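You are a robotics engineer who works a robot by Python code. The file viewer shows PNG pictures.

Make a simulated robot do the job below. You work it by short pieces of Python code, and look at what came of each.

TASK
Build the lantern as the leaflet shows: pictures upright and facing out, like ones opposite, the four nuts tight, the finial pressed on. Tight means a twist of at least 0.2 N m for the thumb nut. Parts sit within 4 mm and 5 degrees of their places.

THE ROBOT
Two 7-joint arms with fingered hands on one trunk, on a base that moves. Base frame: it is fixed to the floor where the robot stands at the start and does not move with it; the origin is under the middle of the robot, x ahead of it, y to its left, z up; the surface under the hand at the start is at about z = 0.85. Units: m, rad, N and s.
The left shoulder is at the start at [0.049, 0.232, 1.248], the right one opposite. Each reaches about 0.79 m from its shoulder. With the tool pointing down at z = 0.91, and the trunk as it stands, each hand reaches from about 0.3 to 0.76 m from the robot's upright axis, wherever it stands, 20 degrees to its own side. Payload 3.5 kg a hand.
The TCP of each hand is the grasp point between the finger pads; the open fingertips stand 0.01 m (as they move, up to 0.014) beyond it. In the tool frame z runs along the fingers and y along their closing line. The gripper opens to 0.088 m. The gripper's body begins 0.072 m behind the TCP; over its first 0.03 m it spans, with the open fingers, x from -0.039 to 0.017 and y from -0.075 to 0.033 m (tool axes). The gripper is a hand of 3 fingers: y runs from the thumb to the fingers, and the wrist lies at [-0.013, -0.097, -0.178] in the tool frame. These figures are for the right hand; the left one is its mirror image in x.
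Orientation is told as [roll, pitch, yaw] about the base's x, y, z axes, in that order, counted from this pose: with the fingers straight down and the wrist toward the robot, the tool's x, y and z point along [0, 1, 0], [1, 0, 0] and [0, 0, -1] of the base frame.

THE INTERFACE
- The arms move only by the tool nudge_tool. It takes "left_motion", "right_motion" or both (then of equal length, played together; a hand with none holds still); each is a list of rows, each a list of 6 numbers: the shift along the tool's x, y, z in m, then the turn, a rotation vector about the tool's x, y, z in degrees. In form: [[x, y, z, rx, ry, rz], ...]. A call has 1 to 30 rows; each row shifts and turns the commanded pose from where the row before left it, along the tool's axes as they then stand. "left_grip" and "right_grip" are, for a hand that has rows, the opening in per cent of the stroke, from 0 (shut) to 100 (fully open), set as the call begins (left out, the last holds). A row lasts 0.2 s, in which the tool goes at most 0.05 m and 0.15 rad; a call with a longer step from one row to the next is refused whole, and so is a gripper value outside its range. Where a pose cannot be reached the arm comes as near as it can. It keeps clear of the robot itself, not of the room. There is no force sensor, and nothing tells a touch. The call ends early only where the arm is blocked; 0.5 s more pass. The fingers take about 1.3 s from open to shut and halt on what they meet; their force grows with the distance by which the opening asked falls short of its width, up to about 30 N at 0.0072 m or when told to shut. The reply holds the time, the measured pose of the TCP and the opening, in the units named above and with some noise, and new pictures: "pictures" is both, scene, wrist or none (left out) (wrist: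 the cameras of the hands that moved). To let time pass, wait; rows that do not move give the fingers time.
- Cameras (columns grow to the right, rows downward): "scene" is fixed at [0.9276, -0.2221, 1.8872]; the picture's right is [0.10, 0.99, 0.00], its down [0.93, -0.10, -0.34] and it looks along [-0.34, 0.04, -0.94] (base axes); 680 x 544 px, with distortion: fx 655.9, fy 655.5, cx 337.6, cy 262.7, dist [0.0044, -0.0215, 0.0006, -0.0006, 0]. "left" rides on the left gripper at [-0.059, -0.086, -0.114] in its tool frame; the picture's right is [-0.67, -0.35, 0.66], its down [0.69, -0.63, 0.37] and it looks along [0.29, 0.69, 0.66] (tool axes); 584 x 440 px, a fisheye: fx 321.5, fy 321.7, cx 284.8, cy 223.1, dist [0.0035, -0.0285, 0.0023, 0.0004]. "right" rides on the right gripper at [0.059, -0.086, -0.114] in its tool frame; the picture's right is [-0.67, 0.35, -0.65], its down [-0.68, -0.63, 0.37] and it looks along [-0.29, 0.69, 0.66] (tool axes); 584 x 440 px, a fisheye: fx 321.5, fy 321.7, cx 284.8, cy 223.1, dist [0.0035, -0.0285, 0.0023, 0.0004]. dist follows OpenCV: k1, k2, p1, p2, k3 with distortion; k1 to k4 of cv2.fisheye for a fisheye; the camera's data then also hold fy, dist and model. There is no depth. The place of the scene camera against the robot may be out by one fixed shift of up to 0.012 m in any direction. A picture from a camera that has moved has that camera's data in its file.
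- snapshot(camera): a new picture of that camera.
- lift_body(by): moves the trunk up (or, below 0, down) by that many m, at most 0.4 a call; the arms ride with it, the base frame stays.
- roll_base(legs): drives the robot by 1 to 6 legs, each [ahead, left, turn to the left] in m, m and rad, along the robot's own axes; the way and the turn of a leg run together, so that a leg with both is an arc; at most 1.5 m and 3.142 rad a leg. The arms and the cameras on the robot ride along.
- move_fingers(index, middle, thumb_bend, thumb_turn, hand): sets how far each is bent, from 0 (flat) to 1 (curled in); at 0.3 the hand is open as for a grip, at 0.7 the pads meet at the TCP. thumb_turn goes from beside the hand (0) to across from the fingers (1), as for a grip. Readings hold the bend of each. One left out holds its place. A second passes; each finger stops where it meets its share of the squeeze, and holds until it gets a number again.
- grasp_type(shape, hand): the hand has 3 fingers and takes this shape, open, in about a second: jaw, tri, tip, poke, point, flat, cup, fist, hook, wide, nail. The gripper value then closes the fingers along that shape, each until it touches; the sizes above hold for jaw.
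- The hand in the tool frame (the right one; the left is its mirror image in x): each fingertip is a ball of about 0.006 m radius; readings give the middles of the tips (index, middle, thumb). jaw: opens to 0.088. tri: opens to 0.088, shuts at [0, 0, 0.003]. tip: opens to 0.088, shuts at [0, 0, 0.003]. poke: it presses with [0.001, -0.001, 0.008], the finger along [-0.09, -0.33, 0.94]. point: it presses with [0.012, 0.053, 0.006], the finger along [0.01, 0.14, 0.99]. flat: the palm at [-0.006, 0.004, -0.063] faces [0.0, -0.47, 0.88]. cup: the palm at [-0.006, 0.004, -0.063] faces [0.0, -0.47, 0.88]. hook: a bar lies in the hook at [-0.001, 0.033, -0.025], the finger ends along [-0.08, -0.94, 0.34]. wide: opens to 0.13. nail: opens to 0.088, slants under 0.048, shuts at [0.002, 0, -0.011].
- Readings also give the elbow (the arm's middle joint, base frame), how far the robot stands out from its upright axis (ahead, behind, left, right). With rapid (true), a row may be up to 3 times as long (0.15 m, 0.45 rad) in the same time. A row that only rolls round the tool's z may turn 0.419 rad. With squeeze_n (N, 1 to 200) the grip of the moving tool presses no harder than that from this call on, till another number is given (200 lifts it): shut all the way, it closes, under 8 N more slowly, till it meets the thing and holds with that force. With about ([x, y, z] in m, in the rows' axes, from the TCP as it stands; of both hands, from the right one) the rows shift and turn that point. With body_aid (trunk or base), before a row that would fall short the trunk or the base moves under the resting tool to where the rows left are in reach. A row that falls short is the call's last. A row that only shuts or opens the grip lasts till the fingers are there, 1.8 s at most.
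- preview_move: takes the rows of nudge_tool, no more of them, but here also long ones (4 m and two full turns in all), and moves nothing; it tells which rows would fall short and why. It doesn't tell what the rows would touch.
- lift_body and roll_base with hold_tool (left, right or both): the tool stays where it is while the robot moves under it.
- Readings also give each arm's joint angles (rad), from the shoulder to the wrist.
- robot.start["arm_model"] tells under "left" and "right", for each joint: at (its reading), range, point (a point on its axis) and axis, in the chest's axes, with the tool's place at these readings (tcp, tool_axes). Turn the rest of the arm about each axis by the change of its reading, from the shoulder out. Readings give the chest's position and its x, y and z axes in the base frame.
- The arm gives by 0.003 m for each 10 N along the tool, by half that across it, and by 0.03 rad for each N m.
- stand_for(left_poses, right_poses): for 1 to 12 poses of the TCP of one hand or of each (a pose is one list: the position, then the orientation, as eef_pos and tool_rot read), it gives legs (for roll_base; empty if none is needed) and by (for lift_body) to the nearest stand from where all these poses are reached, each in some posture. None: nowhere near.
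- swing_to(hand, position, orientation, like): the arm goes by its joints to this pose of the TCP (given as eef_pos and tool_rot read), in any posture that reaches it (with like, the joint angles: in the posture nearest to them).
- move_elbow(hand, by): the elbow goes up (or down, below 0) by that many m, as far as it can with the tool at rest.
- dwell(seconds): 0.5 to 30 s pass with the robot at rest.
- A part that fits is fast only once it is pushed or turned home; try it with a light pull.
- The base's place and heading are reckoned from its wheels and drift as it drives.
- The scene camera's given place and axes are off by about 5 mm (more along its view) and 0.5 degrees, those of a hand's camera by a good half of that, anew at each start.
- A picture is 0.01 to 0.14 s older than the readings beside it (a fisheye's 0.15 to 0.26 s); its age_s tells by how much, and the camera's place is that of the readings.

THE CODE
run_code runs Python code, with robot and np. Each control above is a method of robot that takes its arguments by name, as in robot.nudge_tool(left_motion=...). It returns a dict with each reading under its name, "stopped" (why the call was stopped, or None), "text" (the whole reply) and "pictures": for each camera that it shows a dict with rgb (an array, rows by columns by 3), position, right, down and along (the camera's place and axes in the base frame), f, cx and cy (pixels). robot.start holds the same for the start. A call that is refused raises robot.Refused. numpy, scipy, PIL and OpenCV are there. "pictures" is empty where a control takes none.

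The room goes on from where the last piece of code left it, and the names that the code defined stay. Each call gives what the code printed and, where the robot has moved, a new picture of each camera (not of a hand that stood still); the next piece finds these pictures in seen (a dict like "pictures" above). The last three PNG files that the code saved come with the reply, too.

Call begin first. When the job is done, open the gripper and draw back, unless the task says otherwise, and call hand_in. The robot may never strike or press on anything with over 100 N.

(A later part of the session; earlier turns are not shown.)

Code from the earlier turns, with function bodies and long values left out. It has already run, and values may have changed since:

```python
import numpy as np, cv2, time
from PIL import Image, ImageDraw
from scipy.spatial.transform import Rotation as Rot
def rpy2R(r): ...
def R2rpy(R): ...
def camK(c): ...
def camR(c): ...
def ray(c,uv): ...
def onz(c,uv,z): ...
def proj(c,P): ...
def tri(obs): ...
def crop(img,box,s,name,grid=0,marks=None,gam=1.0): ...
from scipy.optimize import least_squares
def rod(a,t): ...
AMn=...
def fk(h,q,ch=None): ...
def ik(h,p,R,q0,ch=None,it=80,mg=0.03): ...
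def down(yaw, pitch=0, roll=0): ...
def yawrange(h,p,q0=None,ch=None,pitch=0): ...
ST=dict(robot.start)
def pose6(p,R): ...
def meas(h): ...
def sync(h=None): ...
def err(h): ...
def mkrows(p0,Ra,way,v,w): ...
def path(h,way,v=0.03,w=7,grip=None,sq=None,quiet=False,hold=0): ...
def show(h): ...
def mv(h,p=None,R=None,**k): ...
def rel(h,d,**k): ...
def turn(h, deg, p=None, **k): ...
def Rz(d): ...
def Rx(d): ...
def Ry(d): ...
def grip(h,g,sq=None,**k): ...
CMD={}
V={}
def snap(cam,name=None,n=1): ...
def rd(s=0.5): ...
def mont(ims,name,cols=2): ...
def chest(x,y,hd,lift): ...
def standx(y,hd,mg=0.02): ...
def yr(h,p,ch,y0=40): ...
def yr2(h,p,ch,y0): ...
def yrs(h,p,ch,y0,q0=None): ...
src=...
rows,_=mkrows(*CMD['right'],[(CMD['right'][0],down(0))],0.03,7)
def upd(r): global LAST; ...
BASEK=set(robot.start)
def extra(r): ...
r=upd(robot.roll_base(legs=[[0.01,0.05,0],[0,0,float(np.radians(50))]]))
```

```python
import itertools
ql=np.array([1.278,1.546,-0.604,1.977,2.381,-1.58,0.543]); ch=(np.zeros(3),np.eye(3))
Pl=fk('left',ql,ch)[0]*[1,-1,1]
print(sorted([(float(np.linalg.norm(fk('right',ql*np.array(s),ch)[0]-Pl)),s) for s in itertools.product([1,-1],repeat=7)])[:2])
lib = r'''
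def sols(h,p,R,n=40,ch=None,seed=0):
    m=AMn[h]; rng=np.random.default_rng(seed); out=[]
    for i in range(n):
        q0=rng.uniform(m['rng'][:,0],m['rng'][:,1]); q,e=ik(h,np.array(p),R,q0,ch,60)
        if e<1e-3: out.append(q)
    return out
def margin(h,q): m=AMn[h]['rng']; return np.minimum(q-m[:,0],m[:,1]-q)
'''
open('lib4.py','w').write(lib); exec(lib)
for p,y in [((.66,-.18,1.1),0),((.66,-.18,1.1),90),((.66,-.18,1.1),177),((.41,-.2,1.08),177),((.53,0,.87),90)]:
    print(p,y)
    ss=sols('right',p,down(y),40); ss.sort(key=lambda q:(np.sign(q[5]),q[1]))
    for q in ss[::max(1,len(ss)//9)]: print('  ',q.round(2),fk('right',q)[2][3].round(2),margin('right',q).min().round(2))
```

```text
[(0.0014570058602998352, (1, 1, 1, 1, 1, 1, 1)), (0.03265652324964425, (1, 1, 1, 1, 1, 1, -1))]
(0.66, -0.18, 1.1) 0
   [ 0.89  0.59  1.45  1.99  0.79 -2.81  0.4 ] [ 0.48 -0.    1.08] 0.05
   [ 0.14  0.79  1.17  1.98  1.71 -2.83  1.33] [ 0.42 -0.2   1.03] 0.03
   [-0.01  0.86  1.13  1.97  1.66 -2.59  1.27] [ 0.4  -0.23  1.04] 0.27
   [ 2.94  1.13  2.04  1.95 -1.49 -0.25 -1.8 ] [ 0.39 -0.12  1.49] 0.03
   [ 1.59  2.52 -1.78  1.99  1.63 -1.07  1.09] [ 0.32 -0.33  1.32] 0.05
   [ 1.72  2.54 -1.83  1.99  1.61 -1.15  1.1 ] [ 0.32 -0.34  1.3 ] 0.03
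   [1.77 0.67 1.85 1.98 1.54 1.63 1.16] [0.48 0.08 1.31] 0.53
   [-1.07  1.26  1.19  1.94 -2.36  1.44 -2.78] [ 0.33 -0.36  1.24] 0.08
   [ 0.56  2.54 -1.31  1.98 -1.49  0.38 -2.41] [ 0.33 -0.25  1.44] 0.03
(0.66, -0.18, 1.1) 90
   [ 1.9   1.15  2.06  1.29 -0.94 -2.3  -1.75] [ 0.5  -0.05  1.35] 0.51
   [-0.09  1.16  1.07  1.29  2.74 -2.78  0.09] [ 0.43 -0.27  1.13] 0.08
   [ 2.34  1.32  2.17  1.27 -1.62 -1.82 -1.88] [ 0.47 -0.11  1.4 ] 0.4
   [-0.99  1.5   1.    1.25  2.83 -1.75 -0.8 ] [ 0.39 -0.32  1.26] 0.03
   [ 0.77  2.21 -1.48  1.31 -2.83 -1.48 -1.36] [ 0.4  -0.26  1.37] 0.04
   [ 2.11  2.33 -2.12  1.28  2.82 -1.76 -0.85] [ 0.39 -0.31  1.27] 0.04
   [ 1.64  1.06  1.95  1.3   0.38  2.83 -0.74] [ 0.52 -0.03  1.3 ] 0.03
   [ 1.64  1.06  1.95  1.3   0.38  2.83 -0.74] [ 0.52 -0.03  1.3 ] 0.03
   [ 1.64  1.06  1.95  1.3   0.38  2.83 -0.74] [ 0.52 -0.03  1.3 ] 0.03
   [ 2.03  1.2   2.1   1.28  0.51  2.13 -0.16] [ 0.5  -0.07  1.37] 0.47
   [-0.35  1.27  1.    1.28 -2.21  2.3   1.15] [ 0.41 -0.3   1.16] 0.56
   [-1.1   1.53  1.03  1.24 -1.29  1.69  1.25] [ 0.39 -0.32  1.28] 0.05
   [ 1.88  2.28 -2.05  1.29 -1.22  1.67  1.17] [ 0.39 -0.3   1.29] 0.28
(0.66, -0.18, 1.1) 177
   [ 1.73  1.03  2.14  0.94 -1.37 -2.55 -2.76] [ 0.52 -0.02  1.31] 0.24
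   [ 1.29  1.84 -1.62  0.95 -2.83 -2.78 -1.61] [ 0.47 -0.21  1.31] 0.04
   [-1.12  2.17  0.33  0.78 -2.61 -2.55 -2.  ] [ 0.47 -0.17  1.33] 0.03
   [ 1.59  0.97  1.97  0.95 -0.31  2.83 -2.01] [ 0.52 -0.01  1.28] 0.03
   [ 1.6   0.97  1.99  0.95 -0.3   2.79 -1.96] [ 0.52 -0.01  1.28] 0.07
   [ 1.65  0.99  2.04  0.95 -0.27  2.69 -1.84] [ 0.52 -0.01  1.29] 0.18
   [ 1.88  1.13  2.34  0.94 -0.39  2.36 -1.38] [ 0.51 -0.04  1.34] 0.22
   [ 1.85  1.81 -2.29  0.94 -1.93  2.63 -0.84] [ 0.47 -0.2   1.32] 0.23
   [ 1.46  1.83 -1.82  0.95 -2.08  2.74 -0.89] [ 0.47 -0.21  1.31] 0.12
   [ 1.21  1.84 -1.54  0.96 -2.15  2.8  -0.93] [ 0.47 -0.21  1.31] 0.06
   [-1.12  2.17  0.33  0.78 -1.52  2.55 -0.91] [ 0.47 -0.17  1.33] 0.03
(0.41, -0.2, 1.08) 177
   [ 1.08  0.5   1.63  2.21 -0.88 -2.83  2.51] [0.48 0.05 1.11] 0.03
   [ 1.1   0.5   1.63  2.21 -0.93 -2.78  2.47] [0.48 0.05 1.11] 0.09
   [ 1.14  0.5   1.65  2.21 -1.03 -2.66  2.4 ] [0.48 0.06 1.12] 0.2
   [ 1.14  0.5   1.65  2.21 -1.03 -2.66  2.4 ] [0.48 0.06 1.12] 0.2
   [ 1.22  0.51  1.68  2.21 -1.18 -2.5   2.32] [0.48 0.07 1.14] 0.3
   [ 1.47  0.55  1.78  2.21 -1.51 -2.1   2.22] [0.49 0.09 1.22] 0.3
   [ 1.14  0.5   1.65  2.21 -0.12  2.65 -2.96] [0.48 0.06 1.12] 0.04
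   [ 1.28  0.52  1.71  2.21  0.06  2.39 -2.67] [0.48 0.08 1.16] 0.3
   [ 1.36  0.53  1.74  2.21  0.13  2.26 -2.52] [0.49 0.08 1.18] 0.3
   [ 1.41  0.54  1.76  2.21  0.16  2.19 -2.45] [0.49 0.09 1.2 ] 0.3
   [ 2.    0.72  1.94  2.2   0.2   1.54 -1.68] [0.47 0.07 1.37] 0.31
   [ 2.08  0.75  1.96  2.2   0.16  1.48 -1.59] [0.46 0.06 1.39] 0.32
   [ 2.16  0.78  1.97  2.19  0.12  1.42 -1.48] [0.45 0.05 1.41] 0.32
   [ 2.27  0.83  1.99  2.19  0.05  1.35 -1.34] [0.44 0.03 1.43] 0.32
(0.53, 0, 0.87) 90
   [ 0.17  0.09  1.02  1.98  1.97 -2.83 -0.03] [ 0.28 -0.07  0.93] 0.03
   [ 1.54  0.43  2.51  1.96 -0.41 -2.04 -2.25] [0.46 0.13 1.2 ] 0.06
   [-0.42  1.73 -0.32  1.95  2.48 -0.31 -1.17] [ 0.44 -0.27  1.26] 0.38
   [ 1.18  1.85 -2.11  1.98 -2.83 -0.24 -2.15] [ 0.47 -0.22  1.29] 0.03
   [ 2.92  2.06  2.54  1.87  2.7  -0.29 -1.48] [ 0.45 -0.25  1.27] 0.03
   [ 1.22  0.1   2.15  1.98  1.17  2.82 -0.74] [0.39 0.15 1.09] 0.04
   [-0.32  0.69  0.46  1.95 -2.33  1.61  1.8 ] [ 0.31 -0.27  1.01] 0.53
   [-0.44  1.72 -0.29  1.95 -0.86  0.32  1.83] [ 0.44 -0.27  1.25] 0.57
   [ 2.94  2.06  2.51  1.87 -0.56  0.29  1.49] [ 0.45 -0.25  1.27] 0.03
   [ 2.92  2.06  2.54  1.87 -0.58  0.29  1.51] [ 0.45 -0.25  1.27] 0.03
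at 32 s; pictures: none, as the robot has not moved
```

```python
lib = r'''
from scipy.spatial import cKDTree
def boxpts(c,half,yaw=-3,step=0.006):
    ax=[np.linspace(-a,a,max(2,int(np.ceil(2*a/step))+1)) for a in half]
    g=np.array(np.meshgrid(*ax)).reshape(3,-1).T
    g=g[(np.abs(np.abs(g)-np.array(half))<1e-9).any(1)]
    return g@Rz(yaw).T+c
OBS={}
def leafpts():
    u,v=np.meshgrid(np.linspace(0,1,50),np.linspace(0,1,36)); u=u.ravel()[:,None]; v=v.ravel()[:,None]
    a=np.array([.464,-.14,.86]); return a+u*np.array([.023,.425,0])+v*np.array([-.151,.008,.267])
def trees():
    global TR; TR={k:cKDTree(v) for k,v in OBS.items()}
def spheres(h,q,ch=None,wid=0.05):
    P,R,pts,_=fk(h,q,ch); L=[]
    for a,b,r,n,nm in((pts[1],pts[3],.06,8,'upper'),(pts[3],pts[5],.052,8,'fore'),(pts[5],pts[6],.048,3,'wrist')):
        L+=[(a+(b-a)*t,r,nm) for t in np.linspace(0,1,n)]
    return L+handsph(h,P,R,wid)
def handsph(h,P,R,wid=0.05):
    sx=1 if h=='right' else -1
    T=[((-.012,-.06,-.13),.043,'flange'),((-.011,-.04,-.1),.033,'palm'),((-.011,0.003,-.088),.03,'palm'),((.059,-.09,-.12),.022,'cam'),((.03,-.08,-.13),.018,'cam')]
    w=wid/2
    for x in(.005,-.009):
        T+=[((x,w+.006,.002),.007,'fing'),((x,w*.85+.018,-.018),.009,'fing'),((x,w*.6+.028,-.04),.01,'fing'),((x,w*.3+.025,-.06),.011,'fing')]
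    T+=[((0,-w-.006,.001),.007,'thumb'),((0,-w*.8-.015,-.018),.009,'thumb'),((-.003,-w*.6-.025,-.04),.012,'thumb'),((-.005,-w*.3-.03,-.065),.018,'thumb')]
    return [(P+R@(np.array(t)*[sx,1,1]),r,nm) for t,r,nm in T]
def clear(L,skip=(),nofing=False):
    if nofing: L=[l for l in L if l[2] not in('fing','thumb')]
    C=np.array([l[0] for l in L]); r=np.array([l[1] for l in L]); best=(9,'','')
    for k,t in TR.items():
        if k in skip: continue
        d=t.query(C,distance_upper_bound=0.2)[0]-r; i=d.argmin()
        if d[i]<best[0]: best=(round(float(d[i]),3),L[i][2],k)
    return best
def simpath(h,q,way,ch=None,wid=0.05,skip=(),nofing=False,v=0.03,w=10):
    P,R,_,_=fk(h,q,ch); _,ps=mkrows(P,R,[(np.array(p,float),Q) for p,Q in way],v,w)
    mm=9;m6=0;n6=9;cl=(9,);ez=9
    for p,Q in ps:
        q,e=ik(h,p,Q,q,ch,25)
        if e>1.5e-3: return None
        mm=min(mm,margin(h,q).min()); m6=max(m6,abs(q[5])); n6=min(n6,abs(q[5])); L=spheres(h,q,ch,wid); cl=min(cl,clear(L,skip,nofing)); ez=min(ez,L[7][0][2])
    return dict(mm=round(float(mm),2),m6=round(float(m6),2),n6=round(float(n6),2),cl=cl,ez=round(float(ez),2),qend=q.round(2))
def score(s): return min(s['mm'],0.45)*2-max(0,s['m6']-2.0)*1.5-max(0,0.5-s['n6'])*0.5+min(s['cl'][0],0.04)*20-max(0,1.25-s['ez'])*2
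def choose(h,way,n=40,top=4,**k):
    ss=sols(h,way[0][0],way[0][1],n,k.get('ch')); out=[]
    for q in ss:
        if any(np.abs(q-o[1]).max()<0.2 for o in out): continue
        s=simpath(h,q,way,**k)
        if s: out.append((score(s),q,s))
    out.sort(key=lambda o:-o[0])
    for o in out[:top]: print(round(o[0],2),o[1].round(2),fk(h,o[1],k.get('ch'))[2][3].round(2),o[2])
    return [o[1] for o in out]
def swing(h,p,R,like):
    r=upd(robot.swing_to(hand=h,position=[float(x) for x in p],orientation=[float(x) for x in R2rpy(R)],like=[float(x) for x in like]))
    CMD[h]=(np.array(p,float),R); show(h); print(r['stopped'],extra(r),ST[h+'_joint angles'],ST[h+'_elbow'])
    if np.linalg.norm(err(h)[0])>12: sync(h)
def pre(h,way,v=0.03,w=7):
    rows,_=mkrows(*CMD[h],[(np.array(p,float),Q) for p,Q in way],v,w)
    if len(rows)>30: rows,_=mkrows(*CMD[h],[(np.array(p,float),Q) for p,Q in way],1,90)
    print(robot.preview_move(**{h+'_motion':rows})['text'].split('\n')[0])
'''
open('lib5.py','w').write(lib); exec(lib)
OBS['leaf']=leafpts()
for i in range(4): OBS['post%d'%(i+1)]=boxpts(np.array([.40,-.368,.98])+i*np.array([.003,.0555,0]),(.011,.011,.115))
for i in range(4): OBS['pan%d'%(i+1)]=boxpts(np.array([.555,-.505,.935])-i*np.array([.044,-.0023,0]),(.003,.067,.08))
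for i in range(4): OBS['lat%d'%(i+1)]=boxpts(np.array([.555,-.505,.89])+(i+1)*np.array([.044,-.0023,0]),(.003,.067,.035))
OBS['candle']=boxpts(np.array([.562,-.392,.89]),(.012,.012,.04))
trees()
way=[((.62,-.1,1.25),down(40)),((.62,-.2,1.1),down(0)),((.64,-.2,1.1),down(-60)),((.62,-.2,1.1),down(20)),((.62,-.2,1.1),down(100)),((.6,-.2,1.1),down(180))]
t0=time.time(); qs=choose('right',way,60,6); print(time.time()-t0)
```

```text
0.65 [2.28 0.62 1.62 1.86 0.86 1.98 0.65] [0.41 0.08 1.44] {'mm': 0.18, 'm6': 2.06, 'n6': 1.51, 'cl': (0.026, 'upper', 'leaf'), 'ez': 1.18, 'qend': array([ 2.41,  1.25,  2.39,  1.32, -0.61,  1.9 , -0.95])}
0.56 [2.94 0.76 1.92 1.85 0.67 1.13 1.22] [ 0.32 -0.05  1.54] {'mm': 0.03, 'm6': 2.04, 'n6': 0.03, 'cl': (0.105, 'upper', 'leaf'), 'ez': 1.4, 'qend': array([ 2.85,  1.53,  2.47,  1.3 , -1.11,  2.02, -0.65])}
0.56 [ 2.94  0.76  1.92  1.85 -1.86 -1.13 -1.31] [ 0.32 -0.05  1.54] {'mm': 0.03, 'm6': 2.04, 'n6': 0.02, 'cl': (0.105, 'upper', 'leaf'), 'ez': 1.4, 'qend': array([ 2.72,  1.46,  2.47,  1.3 , -2.83, -1.96, -2.56])}
0.56 [ 2.49  0.64  1.72  1.86 -1.26 -1.68 -1.3 ] [0.38 0.05 1.49] {'mm': 0.03, 'm6': 2.2, 'n6': 0.63, 'cl': (0.09, 'upper', 'leaf'), 'ez': 1.36, 'qend': array([ 2.31,  1.19,  2.34,  1.33, -2.41, -1.9 , -2.97])}
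-1.01 [2.05 0.62 1.5  1.86 0.78 2.38 0.41] [0.44 0.09 1.39] {'mm': 0.25, 'm6': 2.42, 'n6': 1.91, 'cl': (-0.026, 'upper', 'leaf'), 'ez': 1.07, 'qend': array([ 2.26,  1.15,  2.31,  1.33, -0.43,  1.91, -1.11])}
-2.54 [1.87 0.64 1.41 1.86 0.54 2.83 0.07] [0.47 0.09 1.35] {'mm': 0.03, 'm6': 2.83, 'n6': 1.93, 'cl': (-0.046, 'upper', 'leaf'), 'ez': 1.03, 'qend': array([ 2.21,  1.12,  2.29,  1.33, -0.38,  1.93, -1.16])}
2.5591092109680176
at 32 s; pictures: none, as the robot has not moved
```

```python
swing('right',(.62,-.1,1.25),down(40),[2.6,0.66,1.76,1.86,0.8,1.55,0.9])
def st(h='right'):
    q=np.array(ST[h+'_joint angles']); print('   q',q.round(2),'elbow',np.round(ST[h+'_elbow'],2),'clear',clear(spheres(h,q)))
def view(name,p,R,h='right',n=2):
    s=simpath(h,np.array(ST[h+'_joint angles']),[(p,R)],wid=ST[h+'_grip_width'])
    assert s and s['cl'][0]>0.015, s
    mv(h,p,R); rd(); st(h); return snap(h,name,n)
view('a1',(.62,-.22,1.05),down(30))
view('a2',(.62,-.25,1.0),down(0))
snap('scene','s1',2)
mont([V['a1'],V['a2']],'a.png')
```

```text
r at [ 0.6207 -0.1006  1.2497] [-0.2 -0.1 40. ] err [ 0.7 -0.6 -0.3] [-0.1 -0.2  0. ] w 0.0877 t 34.1
None {} [2.548, 0.644, 1.742, 1.866, 0.848, 1.609, 0.859] [0.3697, 0.0382, 1.497]
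r at [ 0.6217 -0.2211  1.0501] [-0.1  0.2 30.1] err [ 1.7 -1.1  0.1] [-0.1  0.1  0.1] w 0.0877 t 36.8
   q [2.3  1.17 1.99 1.88 1.28 1.32 0.49] elbow [ 0.47 -0.08  1.42] clear (0.099, 'cam', 'post4')
r at [ 0.62   -0.2497  1.002 ] [-0.3  0.   0.3] err [0.  0.3 2. ] [-0.3 -0.   0.3] w 0.0877 t 38.8
   q [2.11 1.17 2.15 1.98 1.77 1.09 0.7 ] elbow [ 0.49 -0.06  1.39] clear (0.083, 'fore', 'post3')
at 39 s; pictures: scene, right, a.png
```

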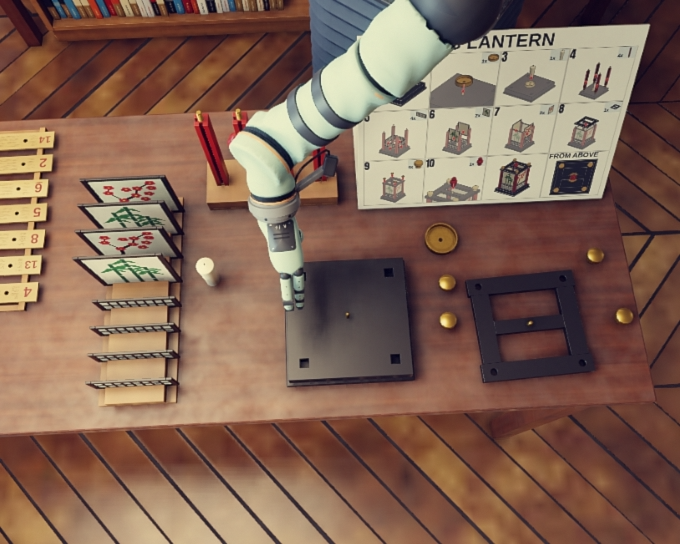

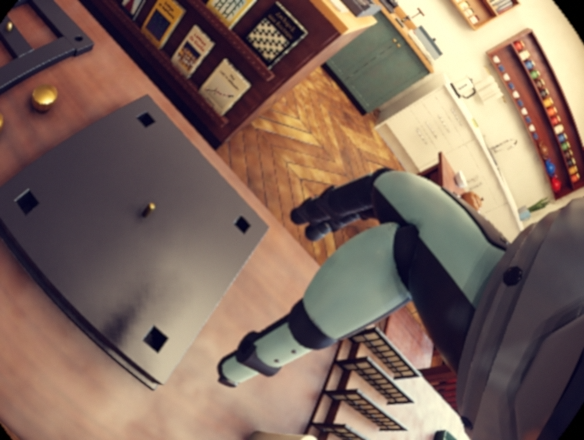

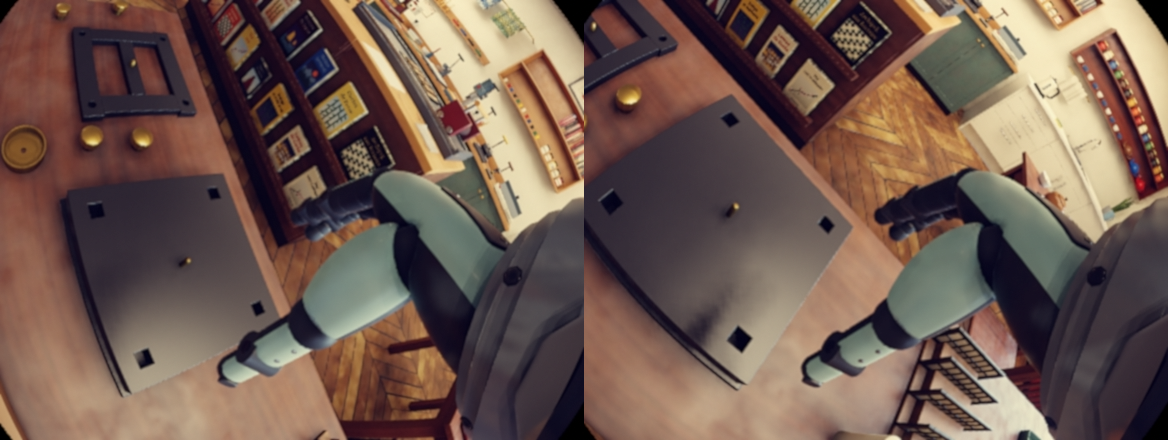

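```python
def lookp(tg,yaw,dz,off=(0.06,0.03)):
    R=down(yaw); return np.array(tg)-R@np.array([off[0],off[1],dz]),R
BC=np.array([.655,-.18,.88])
for n,y,dz,off in [('a3',-45,.14,(.06,.04)),('a4',10,.07,(.05,.05)),('a5',70,.12,(.06,.04)),('a6',120,.13,(.06,.02)),('a7',170,.13,(.05,0.0)),('a8',215,.15,(.05,0.0))]:
    view(n,*lookp(BC,y,dz,off)); snap('scene','s_'+n)
mont([V['a%d'%i] for i in range(3,9)],'a.png')
```

```text
r at [ 0.5855 -0.1935  1.0209] [  0.   -0.3 -44.9] err [1.2 0.6 0.9] [-0.2 -0.2  0.1] w 0.0877 t 41.6
   q [2.16 0.74 2.26 2.27 2.35 0.51 1.42] elbow [0.45 0.06 1.4 ] clear (0.08, 'wrist', 'post4')
r at [ 0.6141 -0.2384  0.9488] [-0.1  0.2  9.7] err [-0.3 -0.5 -1.2] [-0.2  0.2 -0.3] w 0.0877 t 44.7
   q [1.91 1.21 2.34 1.93 1.77 1.24 0.49] elbow [ 0.51 -0.07  1.34] clear (0.056, 'fore', 'post3')
r at [ 0.6982 -0.2369  0.9993] [ 0.1  0.2 69.7] err [ 0.5  1.2 -0.7] [-0.2  0.2 -0.3] w 0.0877 t 47.9
   q [1.78 1.48 2.52 1.09 0.73 1.68 0.32] elbow [ 0.5  -0.14  1.31] clear (0.074, 'upper', 'leaf')
r at [ 0.7176 -0.1663  1.0106] [  0.3  -0.1 120. ] err [0.6 1.  0.6] [-0.1  0.3 -0. ] w 0.0877 t 50.5
   q [ 1.27  1.27  2.58  0.51  0.39  2.5  -0.46] elbow [ 0.52 -0.12  1.24] clear (0.05, 'upper', 'leaf')
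r at [ 0.6637 -0.1317  1.0099] [  0.1  -0.1 170. ] err [ 0.  -0.9 -0.1] [-0.1  0.1 -0. ] w 0.0877 t 53.6
   q [ 1.61  0.93  2.32  1.    0.03  2.33 -1.3 ] elbow [0.52 0.   1.27] clear (0.06, 'upper', 'leaf')
r at [ 0.6258 -0.1386  1.0299] [  -0.2    0.1 -145.3] err [-0.5  0.4 -0.1] [ 0.2  0.  -0.3] w 0.0877 t 56.6
   q [ 1.78  0.63  2.19  1.46  0.14  1.71 -1.73] elbow [0.48 0.09 1.3 ] clear (0.072, 'upper', 'leaf')
at 57 s; pictures: scene, right, a.png
```

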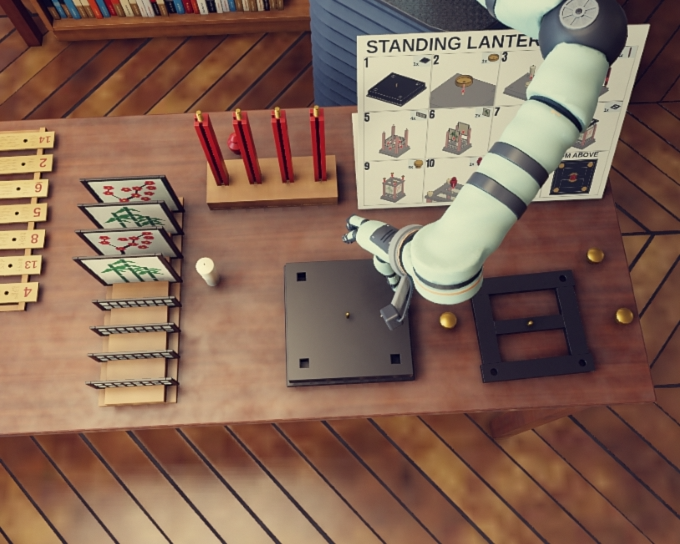

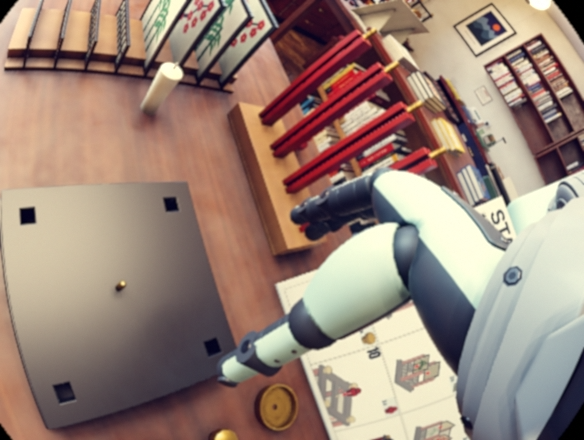

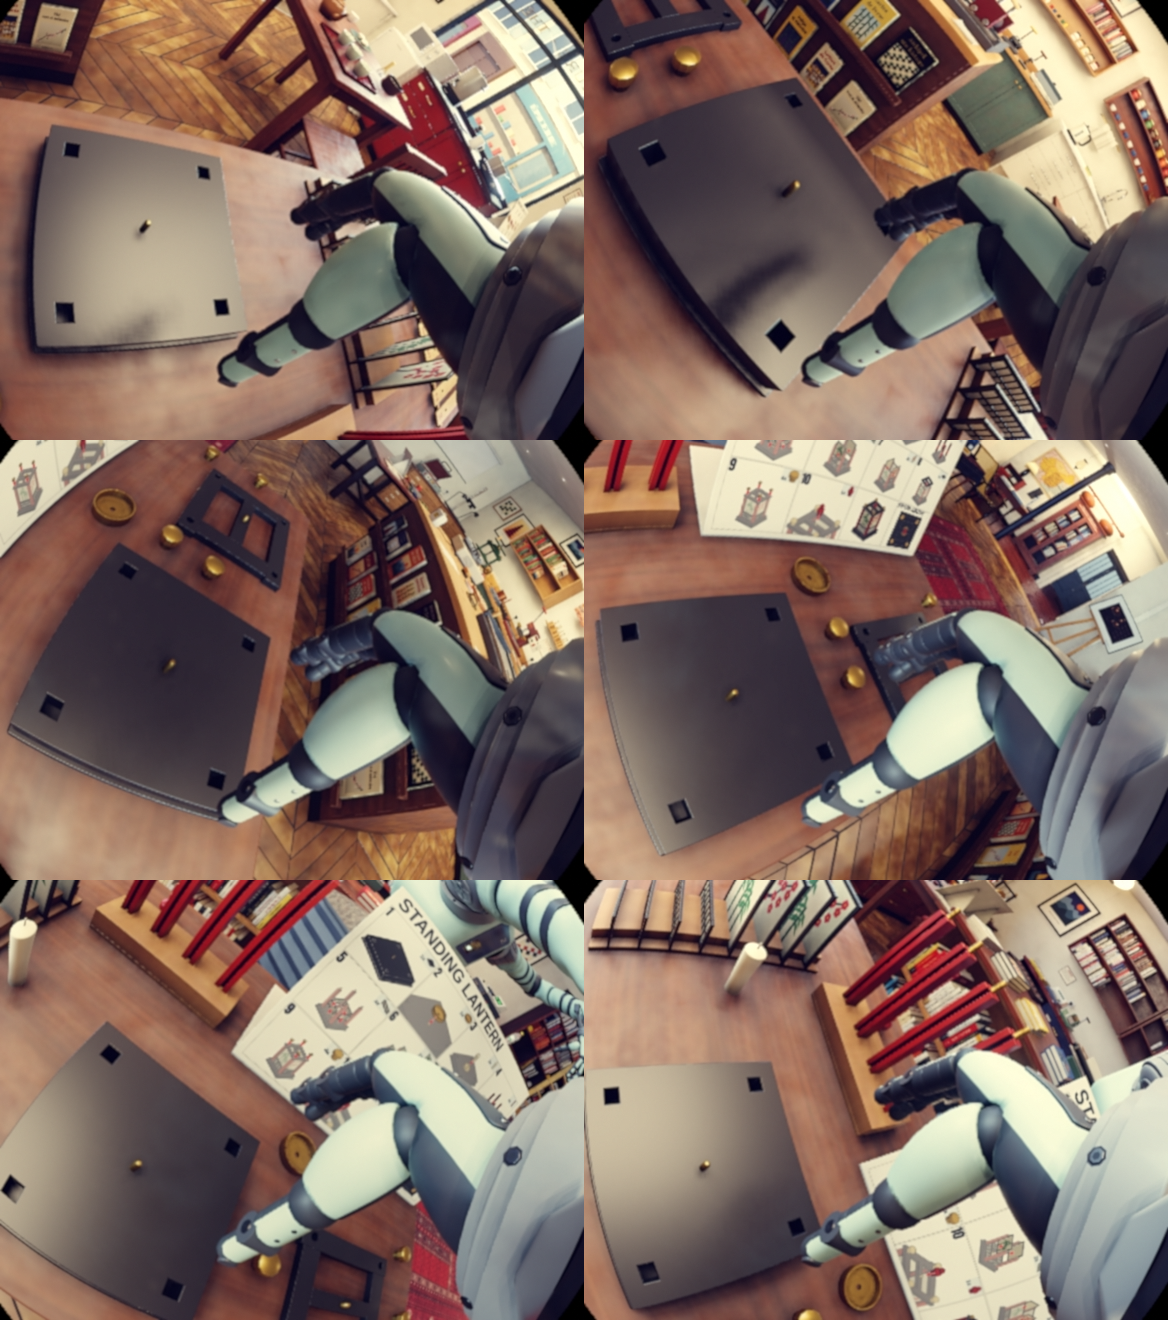

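```python
lib = r'''
from scipy.ndimage import map_coordinates, gaussian_filter
def rv2R(v):
    t=np.linalg.norm(v); return np.eye(3) if t<1e-12 else rod(np.array(v)/t,t)
def prep(c):
    if 'R0' not in c: c['R0']=camR(c); c['p0']=np.array(c['position'],float); c.setdefault('stand',STAND)
    return c
def standT(s,P):
    d=P.get('stand%s'%s)
    if d is None: return np.eye(3),np.zeros(3)
    R=rod(np.array([0,0,1.]),d[2]); o=np.array([.6,-.2,0]); return R,o-R@o+np.array([d[0],d[1],d[3] if len(d)>3 else 0])
def cam(c,P=None,name=None):
    # corrected camera, in the world frame
    if isinstance(c,str): name=c; c=V[c]
    P=PAR if P is None else P; prep(c); d=P['he_'+c['cam']]
    R=c['R0']@rv2R(d[3:6]); p=c['p0']+c['R0']@d[:3]
    if c['cam']!='scene':
        Q,t=standT(c['stand'],P); R=Q@R; p=Q@p+t
    e=P.get('v_%s'%name)
    if e is not None: p=p+e[:3]; R=rv2R(e[3:])@R
    o=dict(c); o.update(position=p,right=R[:,0],down=R[:,1],along=R[:,2],Rc=R)
    k=P.get('f_'+c['cam'])
    if k is not None: o['f']=c['f']*(1+k[0]); o['fy']=c['fy']*(1+k[0]); o['cx']=c['cx']+k[1]; o['cy']=c['cy']+k[2]
    return o
def toolpose(c,P=None):
    if isinstance(c,str): c=V[c]
    prep(c); P=PAR if P is None else P
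    Q,t=standT(c['stand'],P); M=MOUNT[c['cam']]; R=c['R0']@M[1].T
    return Q@(c['p0']-R@M[0])+t,Q@R
def camR(c):
    if 'Rc' in c: return c['Rc']
    M=np.array([c['right'],c['down'],c['along']]).T
    u,s,vt=np.linalg.svd(M); return u@vt
class G:
    # a set of edges: each has ends A,B, the normals of its two faces, and a tag
    def __init__(s): s.E=[]; s.B=[]; s.p=np.zeros(3); s.R=np.eye(3)
    def at(s,p,R): s.p=np.array(p,float); s.R=R; return s
    def seg(s,a,b,n1,n2=None,tag='',both=False):
        R=s.R; n2=n1 if n2 is None else n2
        s.E.append((s.p+R@np.array(a,float),s.p+R@np.array(b,float),R@np.array(n1,float),R@np.array(n2,float),tag,both))
    def rect(s,c,hx,hy,tag='',n=(0,0,1)):
        k=[(-1,-1),(1,-1),(1,1),(-1,1)]
        for i in range(4):
            a,b=k[i],k[(i+1)%4]; s.seg((c[0]+a[0]*hx,c[1]+a[1]*hy,c[2]),(c[0]+b[0]*hx,c[1]+b[1]*hy,c[2]),n,tag=tag)
    def occ(s,c,h): s.B.append((s.p+s.R@np.array(c,float),s.R.copy(),np.array(h,float)))
    def box(s,c,h,tag='',axes=(0,1,2),skip=None,occ=True,sil=None):
        c=np.array(c,float);h=np.array(h,float);I=np.eye(3)
        for a in axes:
            b,d=(a+1)%3,(a+2)%3
            for u in(-1,1):
                for w in(-1,1):
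                    m=c+u*h[b]*I[b]+w*h[d]*I[d]; n1=u*I[b];n2=w*I[d]
                    if skip and skip(n1+n2): continue
                    s.seg(m-h[a]*I[a],m+h[a]*I[a],n1,n2,tag,both='sil' if sil else False)
        if occ: s.occ(c,h)
    def circ(s,c,r,tag='',n=(0,0,1),side=0,N=24,mode=False):
        for i in range(N):
            t=2*np.pi*(i+.5)/N; u=np.array([np.cos(t),np.sin(t),0]); w=np.array([-u[1],u[0],0])*r*np.pi/N*0.5
            s.seg(np.array(c)+r*u-w,np.array(c)+r*u+w,n,u*side if side else n,tag,mode)
    def cyl(s,c,r,z0,z1,eye,tag='',r1=None):
        e=s.R.T@(eye-s.p)-np.array([c[0],c[1],0]); D=np.hypot(e[0],e[1]); a=np.arctan2(e[1],e[0]); r1=r if r1 is None else r1
        b=np.arccos(min(1,r/max(D,1e-9)))
        for t in(a-b,a+b):
            u=np.array([np.cos(t),np.sin(t),0]); s.seg(np.array([c[0],c[1],z0])+r*u,np.array([c[0],c[1],z1])+r1*u,e,tag=tag)
    def arr(s):
        return [np.array([e[i] for e in s.E]) for i in range(4)]
def hidden(X,eye,B,mg=0.0006):
    H=np.zeros(len(X),bool)
    for c,R,h in B:
        o=(eye-c)@R; d=(X-eye)@R; hh=np.maximum(h-mg,1e-4)
        with np.errstate(divide='ignore',invalid='ignore'):
            t1=(-hh-o)/d; t2=(hh-o)/d
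        lo=np.minimum(t1,t2).max(1); hi=np.maximum(t1,t2).min(1)
        H|=(lo<hi)&(lo<1)&(hi>0)
    return H
def samples(g,c,step=2.5,end=1.5):
    A,B,N1,N2=g.arr(); eye=c['position']; M=(A+B)/2
    dv=eye-M; dv/=np.linalg.norm(dv,axis=1)[:,None]
    f1=(N1*dv).sum(1)>0; f2=(N2*dv).sum(1)>0
    md=[e[5] for e in g.E]
    vis=np.array([(a!=b) if m=='sil' else ((a and b) if m else (a or b)) for a,b,m in zip(f1,f2,md)])
    L=np.linalg.norm(proj(c,A)-proj(c,M),axis=1)+np.linalg.norm(proj(c,B)-proj(c,M),axis=1)
    I=[];T=[]
    for i in np.where(vis)[0]:
        l=min(L[i],900)
        if l<2*end+step: I.append(i);T.append(.5); continue
        n=int(min((l-2*end)/step,40))+1
        for t in np.linspace(end/l,1-end/l,n): I.append(i);T.append(t)
    I=np.array(I,int);T=np.array(T)
    if len(I)==0: return I,T
    X=A[I]+(B-A)[I]*T[:,None]; uv=proj(c,X); Hh,W=c['rgb'].shape[:2]
    ok=~hidden(X,eye,g.B)&(uv[:,0]>4)&(uv[:,0]<W-5)&(uv[:,1]>4)&(uv[:,1]<Hh-5)&((X-eye)@c['along']>0.01)
    if c['model']=='fisheye': ok&=np.hypot(uv[:,0]-c['cx'],uv[:,1]-c['cy'])<330
    mk=getmask(c)
    if mk is not None:
        u=np.clip(uv.round().astype(int),0,[W-1,Hh-1]); ok&=~mk[u[:,1],u[:,0]]
    return I[ok],T[ok]
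HANDPOLY={}
def getmask(c):
    polys=list(c.get('polys',[]))
    k=c.get('hand',c['cam']+'_open')
    if k in HANDPOLY: polys+=HANDPOLY[k]
    if not polys: return None
    m=np.zeros(c['rgb'].shape[:2],np.uint8)
    for p in polys: cv2.fillPoly(m,[np.array(p,np.int32)],1)
    return cv2.dilate(m,np.ones((5,5),np.uint8))>0
def pts_of(g,I,T):
    A,B,_,_=g.arr(); return A[I]+(B-A)[I]*T[:,None],(B-A)[I]
def search(c,X,D,r,thr):
    uv=proj(c,X); t=proj(c,X+1e-4*D/np.linalg.norm(D,axis=1)[:,None])-uv; t/=np.linalg.norm(t,axis=1)[:,None]+1e-12; n=np.c_[-t[:,1],t[:,0]]
    s=np.arange(-r-1,r+1.01,.25); img=c['rgb'].astype(np.float32)
    pr=0
    for k in(-1,0,1):
        q=uv[:,None]+n[:,None]*s[None,:,None]+k*t[:,None]*.8
        pr=pr+cv2.remap(img,q[...,0].astype(np.float32),q[...,1].astype(np.float32),cv2.INTER_CUBIC,borderMode=cv2.BORDER_REPLICATE)/3
    pr=gaussian_filter(pr,(0,1.6,0),mode='nearest'); gm=np.linalg.norm(np.gradient(pr,.25,axis=1),axis=2)
    pk=np.zeros_like(gm,bool); pk[:,1:-1]=(gm[:,1:-1]>=gm[:,:-2])&(gm[:,1:-1]>gm[:,2:]); pk&=np.abs(s)<=r
    sc=np.where(pk,gm*np.exp(-.5*(s/(r*.8))**2),0); j=np.clip(sc.argmax(1),1,len(s)-2); i=np.arange(len(X))
    a,b,d=gm[i,j-1],gm[i,j],gm[i,j+1]; off=s[j]+.25*np.clip(.5*(a-d)/(a-2*b+d-1e-9),-1,1)
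    ok=(sc.max(1)>0)&(b>thr)
    return uv+n*off[:,None],n,ok,b
def fit(model,views,free,radii=(4,2.5,1.5),thr=5,extra=None,quiet=False,sig=0.5,use=None):
    # free: {name: prior sigma (scalar or list; 0 = fixed)}; the prior's middle is the value at the start
    names=list(free)
    for k in names:
        if k.startswith('v_') and k not in PAR: PAR[k]=np.zeros(6)
        PAR[k]=np.atleast_1d(np.array(PAR[k],float))
    sg=np.concatenate([np.broadcast_to(np.array(free[k],float),PAR[k].shape) for k in names]); act=sg>0
    x0=np.concatenate([PAR[k]*(0 if k.startswith('v_') else 1) for k in names]); xs=np.concatenate([PAR[k] for k in names])
    own=np.concatenate([[k]*len(PAR[k]) for k in names])[act]
    def unpack(z):
        x=xs.copy(); x[act]=x0[act]+z*sg[act]; P=dict(PAR); i=0
        for k in names: n=len(PAR[k]); P[k]=x[i:i+n]; i+=n
        return P
    z=(xs-x0)[act]/sg[act]
    for r in radii:
        P=unpack(z); data=[]
        for v in views:
            c=cam(v,P); g=model(P,v,c['position']); I,T=samples(g,c)
            if use and len(I): m=np.array([use(v,g.E[i][4]) for i in I]); I,T=I[m],T[m]
            if len(I)==0: continue
            X,D=pts_of(g,I,T); q,n,ok,b=search(c,X,D,r,thr)
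            if ok.sum()==0: continue
            I=I[ok]; cnt=np.bincount(I)[I]
            data.append((v,I,T[ok],q[ok],n[ok],np.minimum(1,b[ok]/15)**.5/np.sqrt(np.maximum(1,cnt/6)),[g.E[i][4] for i in I]))
        def rv(P,d):
            c=cam(d[0],P); X,_=pts_of(model(P,d[0],c['position']),d[1],d[2]); return ((proj(c,X)-d[3])*d[4]).sum(1)
        for it in range(3):
            P=unpack(z); R=[rv(P,d) for d in data]; ex=extra(P) if extra else np.zeros(0)
            W=[d[5]/sig/np.sqrt(1+(x/max(.4,r/4))**2) for d,x in zip(data,R)]
            if it==0 or r>3:
                J0=[np.zeros((len(x),len(z))) for x in R]; Je=np.zeros((len(ex),len(z)))
                for j in range(len(z)):
                    z2=z.copy(); z2[j]+=1e-3; P2=unpack(z2)
                    for k,d in enumerate(data):
                        if own[j].startswith('v_') and own[j]!='v_'+d[0]: continue
                        J0[k][:,j]=(rv(P2,d)-R[k])/1e-3
                    if extra: Je[:,j]=(extra(P2)-ex)/1e-3
            J=np.vstack([j*w[:,None] for j,w in zip(J0,W)]+[Je,np.eye(len(z))]); e=np.concatenate([x*w for x,w in zip(R,W)]+[ex,z])
            H=J.T@J; z=z-np.linalg.solve(H,J.T@e)
    P=unpack(z); PAR.update({k:P[k] for k in names}); sd=np.zeros(len(xs)); sd[act]=np.sqrt(np.diag(np.linalg.inv(H)))*sg[act]
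    FIT.clear()
    for d in data: FIT[d[0]]=(d,rv(P,d))
    if not quiet:
        i=0
        for k in names:
            n=len(PAR[k]); print(k,(PAR[k]*1000).round(1),'' if k.startswith('v_') else '+- %s'%(sd[i:i+n]*1000).round(1)); i+=n
        print({v:(len(x),round(float(np.median(np.abs(x))),2)) for v,(d,x) in FIT.items()})
FIT={}
def overlay(model,v,box=None,s=None,name=None,gam=0.8,size=600,pad=15,found=False,grid=0,tags=None):
    c=cam(v); g=model(PAR,v,c['position']); I,T=samples(g,c,step=2.5,end=0)
    X,_=pts_of(g,I,T); uv=proj(c,X)
    if box is None:
        u=uv if tags is None else uv[[g.E[i][4] in tags for i in I]]
        box=[*(u.min(0)-pad),*(u.max(0)+pad)]
    box=[int(b) for b in box]
    if s is None: s=size/max(box[2]-box[0],box[3]-box[1])
    im=crop(c,box,s,None,gam=gam,grid=grid); d=ImageDraw.Draw(im)
    for m in uv:
        x=(m[0]+.5-box[0])*s;y=(m[1]+.5-box[1])*s; d.rectangle([x-.5,y-.5,x+.5,y+.5],fill=(0,255,0))
    d.text((3,im.height-12),v,fill=(255,255,0))
    if name: im.save(name)
    return im
def around(v,P,rad,size=400,model=None,gam=0.8,grid=0,marks=None):
    c=cam(v); uv=proj(c,np.array(P,float)); r=rad*c['f']/np.linalg.norm(np.array(P)-c['position']); box=[uv[0]-r,uv[1]-r,uv[0]+r,uv[1]+r]
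    box=[int(box[0]),int(box[1])]; box+=[box[0]+int(2*r),box[1]+int(2*r)]
    if model: return overlay(model,v,box,size=size,gam=gam,grid=grid)
    return crop(c,box,size/(box[2]-box[0]),None,gam=gam,grid=grid,marks=None if marks is None else proj(c,np.array(marks)))
'''
open('lib6.py','w').write(lib); STAND=1; exec(lib)
for k in('r0','r50','r100','r150','r200','l0','l1','l2'): V[k]['stand']=0
PAR={'he_right':np.zeros(6),'he_left':np.zeros(6),'he_scene':np.zeros(6),'stand0':np.zeros(3)}
MOUNT={}
for h,ks in(('right',['a%d'%i for i in range(1,9)]+['r0','r50','r100','r150','r200']),('left',['l1','l2'])):
    ps=np.array([V[k]['tR'].T@(V[k]['position']-V[k]['tp']) for k in ks]); Rm=Rot.from_matrix([V[k]['tR'].T@camR(V[k]) for k in ks]).mean().as_matrix()
    MOUNT[h]=(ps.mean(0),Rm); print(ps.mean(0),ps.std(0),Rm.T)
HANDPOLY['right_open']=[[(216,372),(222,356),(248,332),(262,330),(290,312),(303,295),(310,272),(335,245),(310,241),(303,228),(288,218),(296,203),(330,186),(380,167),(420,172),(470,205),(507,238),(530,215),(584,195),(584,440),(455,440),(456,370),(412,303),(335,342),(312,350),(275,376),(255,374),(232,388)]]
HANDPOLY['left_open']=[[(0,220),(35,250),(100,195),(180,160),(225,178),(280,207),(280,222),(266,228),(262,242),(235,235),(222,240),(255,275),(270,308),(315,340),(335,348),(362,378),(356,398),(340,400),(320,385),(300,387),(270,365),(235,358),(150,310),(90,400),(95,440),(0,440)]]
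obs={'a1':{'-+':(96,209),'++':(213,192),'+-':(257,308),'--':(143,357)},'a2':{'-+':(26,201),'++':(146,119),'+-':(242,224),'--':(155,339)},'a3':{'-+':(65,312),'++':(72,150),'+-':(204,172),'--':(222,306)},'a4':{'-+':(68,153),'++':(210,100),'--':(196,335)},'a5':{'-+':(128,130),'++':(248,203),'+-':(216,338),'--':(52,267)},'a6':{'--':(45,192),'-+':(187,174),'++':(240,311),'+-':(96,371)},'a7':{'--':(110,173),'-+':(233,267),'++':(173,408),'+-':(13,307)},'a8':{'+-':(27,215),'--':(170,204),'-+':(211,346),'++':(64,392)},'s0':{'--':(301,276.3),'-+':(388.2,272.2),'+-':(304,362.6),'++':(394.8,358.4)}}
def f(x):
    P=dict(PAR); P['he_right']=x[:6]; P['he_scene']=x[6:12]; b=x[12:]; e=[]
    for v,o in obs.items():
        for k,uv in o.items():
            X=b[:3]+Rz(np.degrees(b[3]))@np.array([b[4]*(1 if k[0]=='+' else -1),b[4]*(1 if k[1]=='+' else -1),0]); e+=list(proj(cam(v,P),X)-uv)
    return np.r_[e,x[:3]/.004,x[3:6]/.006,x[6:9]/.01,x[9:12]/.01]
r=least_squares(f,np.r_[np.zeros(12),.655,-.18,.88,-.05,.07]); print(r.x,r.fun.round(1))
PAR['he_right']=r.x[:6];PAR['he_scene']=r.x[6:12];PAR['base']=r.x[12:16];PAR['bd']=np.array([r.x[16],.0075,.094])
```

```text
[ 0.0589 -0.0857 -0.1143] [0.0009 0.0008 0.0008] [[-0.6703  0.3483 -0.6553]
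 [-0.6852 -0.6296  0.3662]
 [-0.2851  0.6945  0.6607]]
[-0.0586 -0.087  -0.1132] [0.0008 0.0004 0.0003] [[-0.6708 -0.3479  0.655 ]
 [ 0.6844 -0.6306  0.3659]
 [ 0.2857  0.6937  0.6612]]
[-0.004   0.0005 -0.0052  0.0003 -0.0039 -0.0047  0.0028  0.0033  0.001  -0.0038  0.0005 -0.0106  0.6624 -0.1752  0.8803 -0.0377  0.0704] [-0.3 -1.   0.1 -1.   0.4 -1.9  0.5 -1.4  1.3  1.   0.1  0.   0.6  0.2  1.  -0.3  0.4  1.2 -0.1  0.1 -0.1  1.  -0.2  1.4  0.7 -0.7 -0.6 -0.5 -0.1
 -1.3 -0.9  0.8 -0.7  1.1 -0.7  0.9 -0.3 -0.5 -0.4 -1.   0.9 -0.7 -0.3 -0.1 -0.9 -0.4 -0.3  0.3 -1.1  0.1 -0.9  1.1 -1.9  1.5  0.5  0.3  1.   0.1
  1.2  0.2  0.7 -0.3 -0.1  0.3 -0.5 -0.1  0.2  0.3  0.4 -0.4 -1.   0.1 -1.3  0.  -0.6 -0.8  0.3  0.3  0.1 -0.4  0.1 -1.1]
at 57 s; pictures: none, as the robot has not moved
```

```python
for k in ['a%d'%i for i in range(1,9)]:
    c=V[k]; p,R=toolpose(c); print(k,((c['tp']-p)*1000).round(1),(c['tR'].T@(c['tp']-p)*1000).round(1),np.degrees(Rot.from_matrix(c['tR']@R.T).as_rotvec()).round(2))
def gbase(g,P,holes=True):
    b=P['base']; a,hs,hw=P['bd']; g.at(b[:3],rv2R([0,0,b[3]]))
    if holes:
        for u in(-1,1):
            for w in(-1,1): g.rect((u*a,w*a,0),hs,hs,'hole')
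    for n in((1,0,0),(-1,0,0),(0,1,0),(0,-1,0)):
        n=np.array(n,float); t=np.array([-n[1],n[0],0]); g.seg(n*hw-t*hw,n*hw+t*hw,(0,0,1),n,'rim','sil')
    return g
def mbase(P,v,eye): return gbase(G(),P)
AV=['a%d'%i for i in range(1,9)]
sv={k:np.array(v).copy() for k,v in PAR.items()}
fr={'he_right':[.005]*3+[.008]*3,'base':[.01,.01,.01,.05],'bd':[.003,.002,.004],'he_scene':[.01]*3+[.01]*3}
fit(mbase,AV+['s0'],fr)
for k in AV:
    c=dict(V[k]); c['p0']=c['tp']+c['tR']@MOUNT['right'][0]; c['R0']=c['tR']@MOUNT['right'][1]; V[k+'t']=c
svA={k:np.array(v).copy() for k,v in PAR.items()}
fit(mbase,[k+'t' for k in AV]+['s0'],fr)
```

```text
a1 [ 1.2 -0.1  0.8] [-0.6  1.  -0.8] [-0.02  0.04  0.02]
a2 [ 0.3 -0.1  0.3] [-0.1  0.3 -0.3] [-0.09 -0.11  0.09]
a3 [ 0.4 -0.4  0.7] [ 0.   0.5 -0.7] [-0.03  0.11 -0.03]
a4 [ 0.5 -0.6 -0.1] [-0.7  0.4  0.1] [ 0.13 -0.    0.01]
a5 [ 0.2  0.1 -1.9] [-0.1  0.2  1.9] [-0.02 -0.03 -0.11]
a6 [ 0.4 -1.1  0.4] [ 0.2 -1.1 -0.4] [0.09 0.04 0.13]
a7 [ 1.3 -1.4  0.2] [ 1.2 -1.5 -0.2] [ 0.06 -0.13 -0.  ]
a8 [ 0.   0.3 -0.8] [-0.2 -0.2  0.8] [ 0.03 -0.02 -0.14]
he_right [-4.5  0.5 -7.2  0.4 -1.8 -7.1] +- [2.5 1.4 2.5 1.4 1.1 1.4]
base [ 662.9 -175.   877.9  -36.9] +- [0.1 0.1 3.8 2. ]
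bd [71.4  7.1 97. ] +- [0.1 0.  0.1]
he_scene [  4.6   3.4  -9.1  -3.9  -1.4 -17.1] +- [6.2 6.  4.  5.6 5.8 2.8]
{'a1': (117, 0.55), 'a2': (202, 0.34), 'a3': (193, 0.29), 'a4': (183, 0.41), 'a5': (199, 0.33), 'a6': (196, 0.34), 'a7': (209, 0.2), 'a8': (224, 0.24), 's0': (170, 0.18)}
he_right [ 1.5 -1.9 -7.9  2.6 -8.5 -4. ] +- [2.5 1.4 2.5 1.5 1.1 1.5]
base [ 663.  -175.7  887.7  -36.4] +- [0.1 0.1 3.7 2.1]
bd [69.9  7.1 94.8] +- [0.1 0.  0.1]
he_scene [  5.7   1.9   3.   -4.   -2.9 -17.4] +- [6.  5.9 4.  5.6 5.7 2.8]
{'a1t': (171, 0.43), 'a2t': (203, 0.3), 'a3t': (199, 0.82), 'a4t': (184, 0.59), 'a5t': (200, 0.44), 'a6t': (196, 0.22), 'a7t': (212, 0.35), 'a8t': (224, 0.48), 's0': (171, 0.15)}
at 57 s; pictures: none, as the robot has not moved
```

```python
for k in AV: del V[k+'t']
PAR.update(svA)
def lookR(tg,R,dz,off=(0.06,0.03)): return np.array(tg)-R@np.array([off[0],off[1],dz]),R
BC=np.array([.663,-.175,.88])
view('a9',*lookR(BC,down(130,20,0),.13,(.05,.04)))
view('a10',*lookR(BC,down(70,25,-15),.13,(.06,.05)))
view('a11',*lookR(BC,down(30,-25,0),.12,(.05,.05)))
view('a12',*lookR(BC,down(20,0,25),.12,(.05,.05)))
view('a13',*lookR(BC,down(20,10,-25),.12,(.05,.05)))
view('b0',*lookp(BC,20,.09,(.05,.05)))
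log=[]
steps=[(0,0,0),(.5,0,0),(.5,0,0),(1,0,0),(-1,0,0),(-1,0,0),(0,1,0),(0,1,0),(0,-1,0),(0,-1,0),(0,0,-1),(0,0,-2),(0,0,-5),(0,0,8),(5,5,0),(-5,-5,0)]
for i,s in enumerate(steps):
    rel('right',np.array(s)/1000,quiet=True); rd(); c=snap('right','b%d'%(i+1)); log.append((CMD['right'][0].copy(),c['tp'].copy(),toolpose(c)[0]))
AV=['a%d'%i for i in range(1,14)]
fr={'he_right':[.005]*3+[.008]*3,'base':[.01,.01,.01,.05],'bd':[.003,.002,.004],'he_scene':[.01]*3+[.01]*3}
fr.update({'v_'+k:[.0008]*3+[.002]*3 for k in AV+['b0']})
PAR['he_right']=np.zeros(6);PAR['he_right'][:]=svA['he_right']
fit(mbase,AV+['b0','s0'],fr,radii=(5,3,2,1.5))
```

```text
r at [ 0.6974 -0.1387  1.015 ] [  0.2  20.1 129.9] err [ 0.5 -1.1 -0.8] [-0.2  0.1 -0.1] w 0.0877 t 60.2
   q [ 1.5   0.76  1.99  1.25  0.74  2.24 -0.76] elbow [0.51 0.04 1.24] clear (0.051, 'upper', 'leaf')
r at [ 0.6908 -0.1705  1.0295] [-15.1  24.8  69.8] err [ 0.1 -0.6  0.5] [ 0.1 -0.2 -0.2] w 0.0877 t 62.9
   q [ 1.28  0.59  1.74  1.64  1.31  2.26 -0.03] elbow [0.49 0.06 1.17] clear (0.02, 'upper', 'leaf')
Traceback (most recent call last):
  File "code22", line 8, in <module>
    view('a11',*lookR(BC,down(30,-25,0),.12,(.05,.05)))
    ~~~~^^^^^^^^^^^^^^^^^^^^^^^^^^^^^^^^^^^^^^^^^^^^^^^
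  File "code18", line 7, in view
    assert s and s['cl'][0]>0.015, s
           ^^^^^^^^^^^^^^^^^^^^^^
AssertionError: {'mm': 0.03, 'm6': 2.66, 'n6': 2.3, 'cl': (0.007, 'fore', 'post1'), 'ez': 1.17, 'qend': array([ 1.19,  1.17,  2.54,  1.79,  1.31,  2.66, -0.37])}
at 63 s; pictures: scene, right
```

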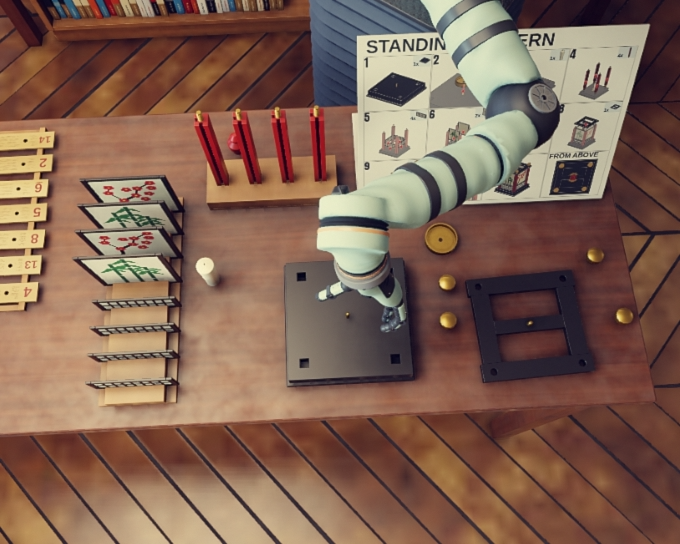

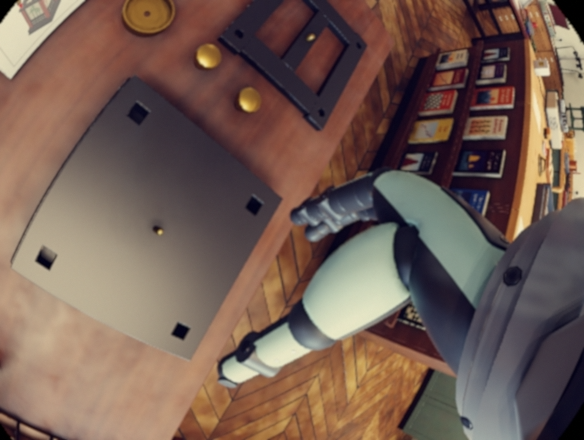

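```python
def elb(z=1.42,h='right',th=0.04):
    d=z-ST[h+'_elbow'][2]
    if d>th:
        r=upd(robot.move_elbow(hand=h,by=float(min(d,0.3)))); print('  elbow',np.round(ST[h+'_elbow'],2),r['stopped'],extra(r),'err',err(h)[0].round(1))
def view(name,p,R,h='right',n=2,z=1.40):
    elb(z,h)
    s=simpath(h,np.array(ST[h+'_joint angles']),[(p,R)],wid=ST[h+'_grip_width'])
    assert s and s['cl'][0]>0.015, s
    mv(h,p,R); rd(); st(h); return snap(h,name,n)
view('a11',*lookR(BC,down(30,-20,0),.12,(.05,.07)))
view('a12',*lookR(BC,down(20,0,25),.12,(.05,.05)))
view('a13',*lookR(BC,down(20,10,-25),.12,(.05,.05)))
view('b0',*lookp(BC,20,.09,(.05,.05)))
log=[]
steps=[(0,0,0),(.5,0,0),(.5,0,0),(1,0,0),(-1,0,0),(-1,0,0),(0,1,0),(0,1,0),(0,-1,0),(0,-1,0),(0,0,-1),(0,0,-2),(0,0,-5),(0,0,8),(5,5,0),(-5,-5,0)]
for i,s in enumerate(steps):
    rel('right',np.array(s)/1000,quiet=True); rd(); c=snap('right','b%d'%(i+1)); log.append((CMD['right'][0].copy(),c['tp'].copy(),toolpose(c)[0]))
AV=['a%d'%i for i in range(1,14)]
fr={'he_right':[.005]*3+[.008]*3,'base':[.01,.01,.01,.05],'bd':[.003,.002,.004],'he_scene':[.01]*3+[.01]*3}
fr.update({'v_'+k:[.0008]*3+[.002]*3 for k in AV+['b0']})
fit(mbase,AV+['b0','s0'],fr,radii=(5,3,2,1.5))
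```

```text
elbow [ 0.48 -0.02  1.4 ] None {} err [-0.2 -2.7  1. ]
Traceback (most recent call last):
  File "code23", line 11, in <module>
    view('a11',*lookR(BC,down(30,-20,0),.12,(.05,.07)))
    ~~~~^^^^^^^^^^^^^^^^^^^^^^^^^^^^^^^^^^^^^^^^^^^^^^^
  File "code23", line 9, in view
    assert s and s['cl'][0]>0.015, s
           ^^^^^^^^^^^^^^^^^^^^^^
AssertionError: {'mm': 0.29, 'm6': 1.48, 'n6': 0.93, 'cl': (0.007, 'fore', 'post1'), 'ez': 1.36, 'qend': array([ 2.6 ,  1.71,  1.85,  1.76,  1.34,  1.48, -0.04])}
at 65 s; pictures: scene
```

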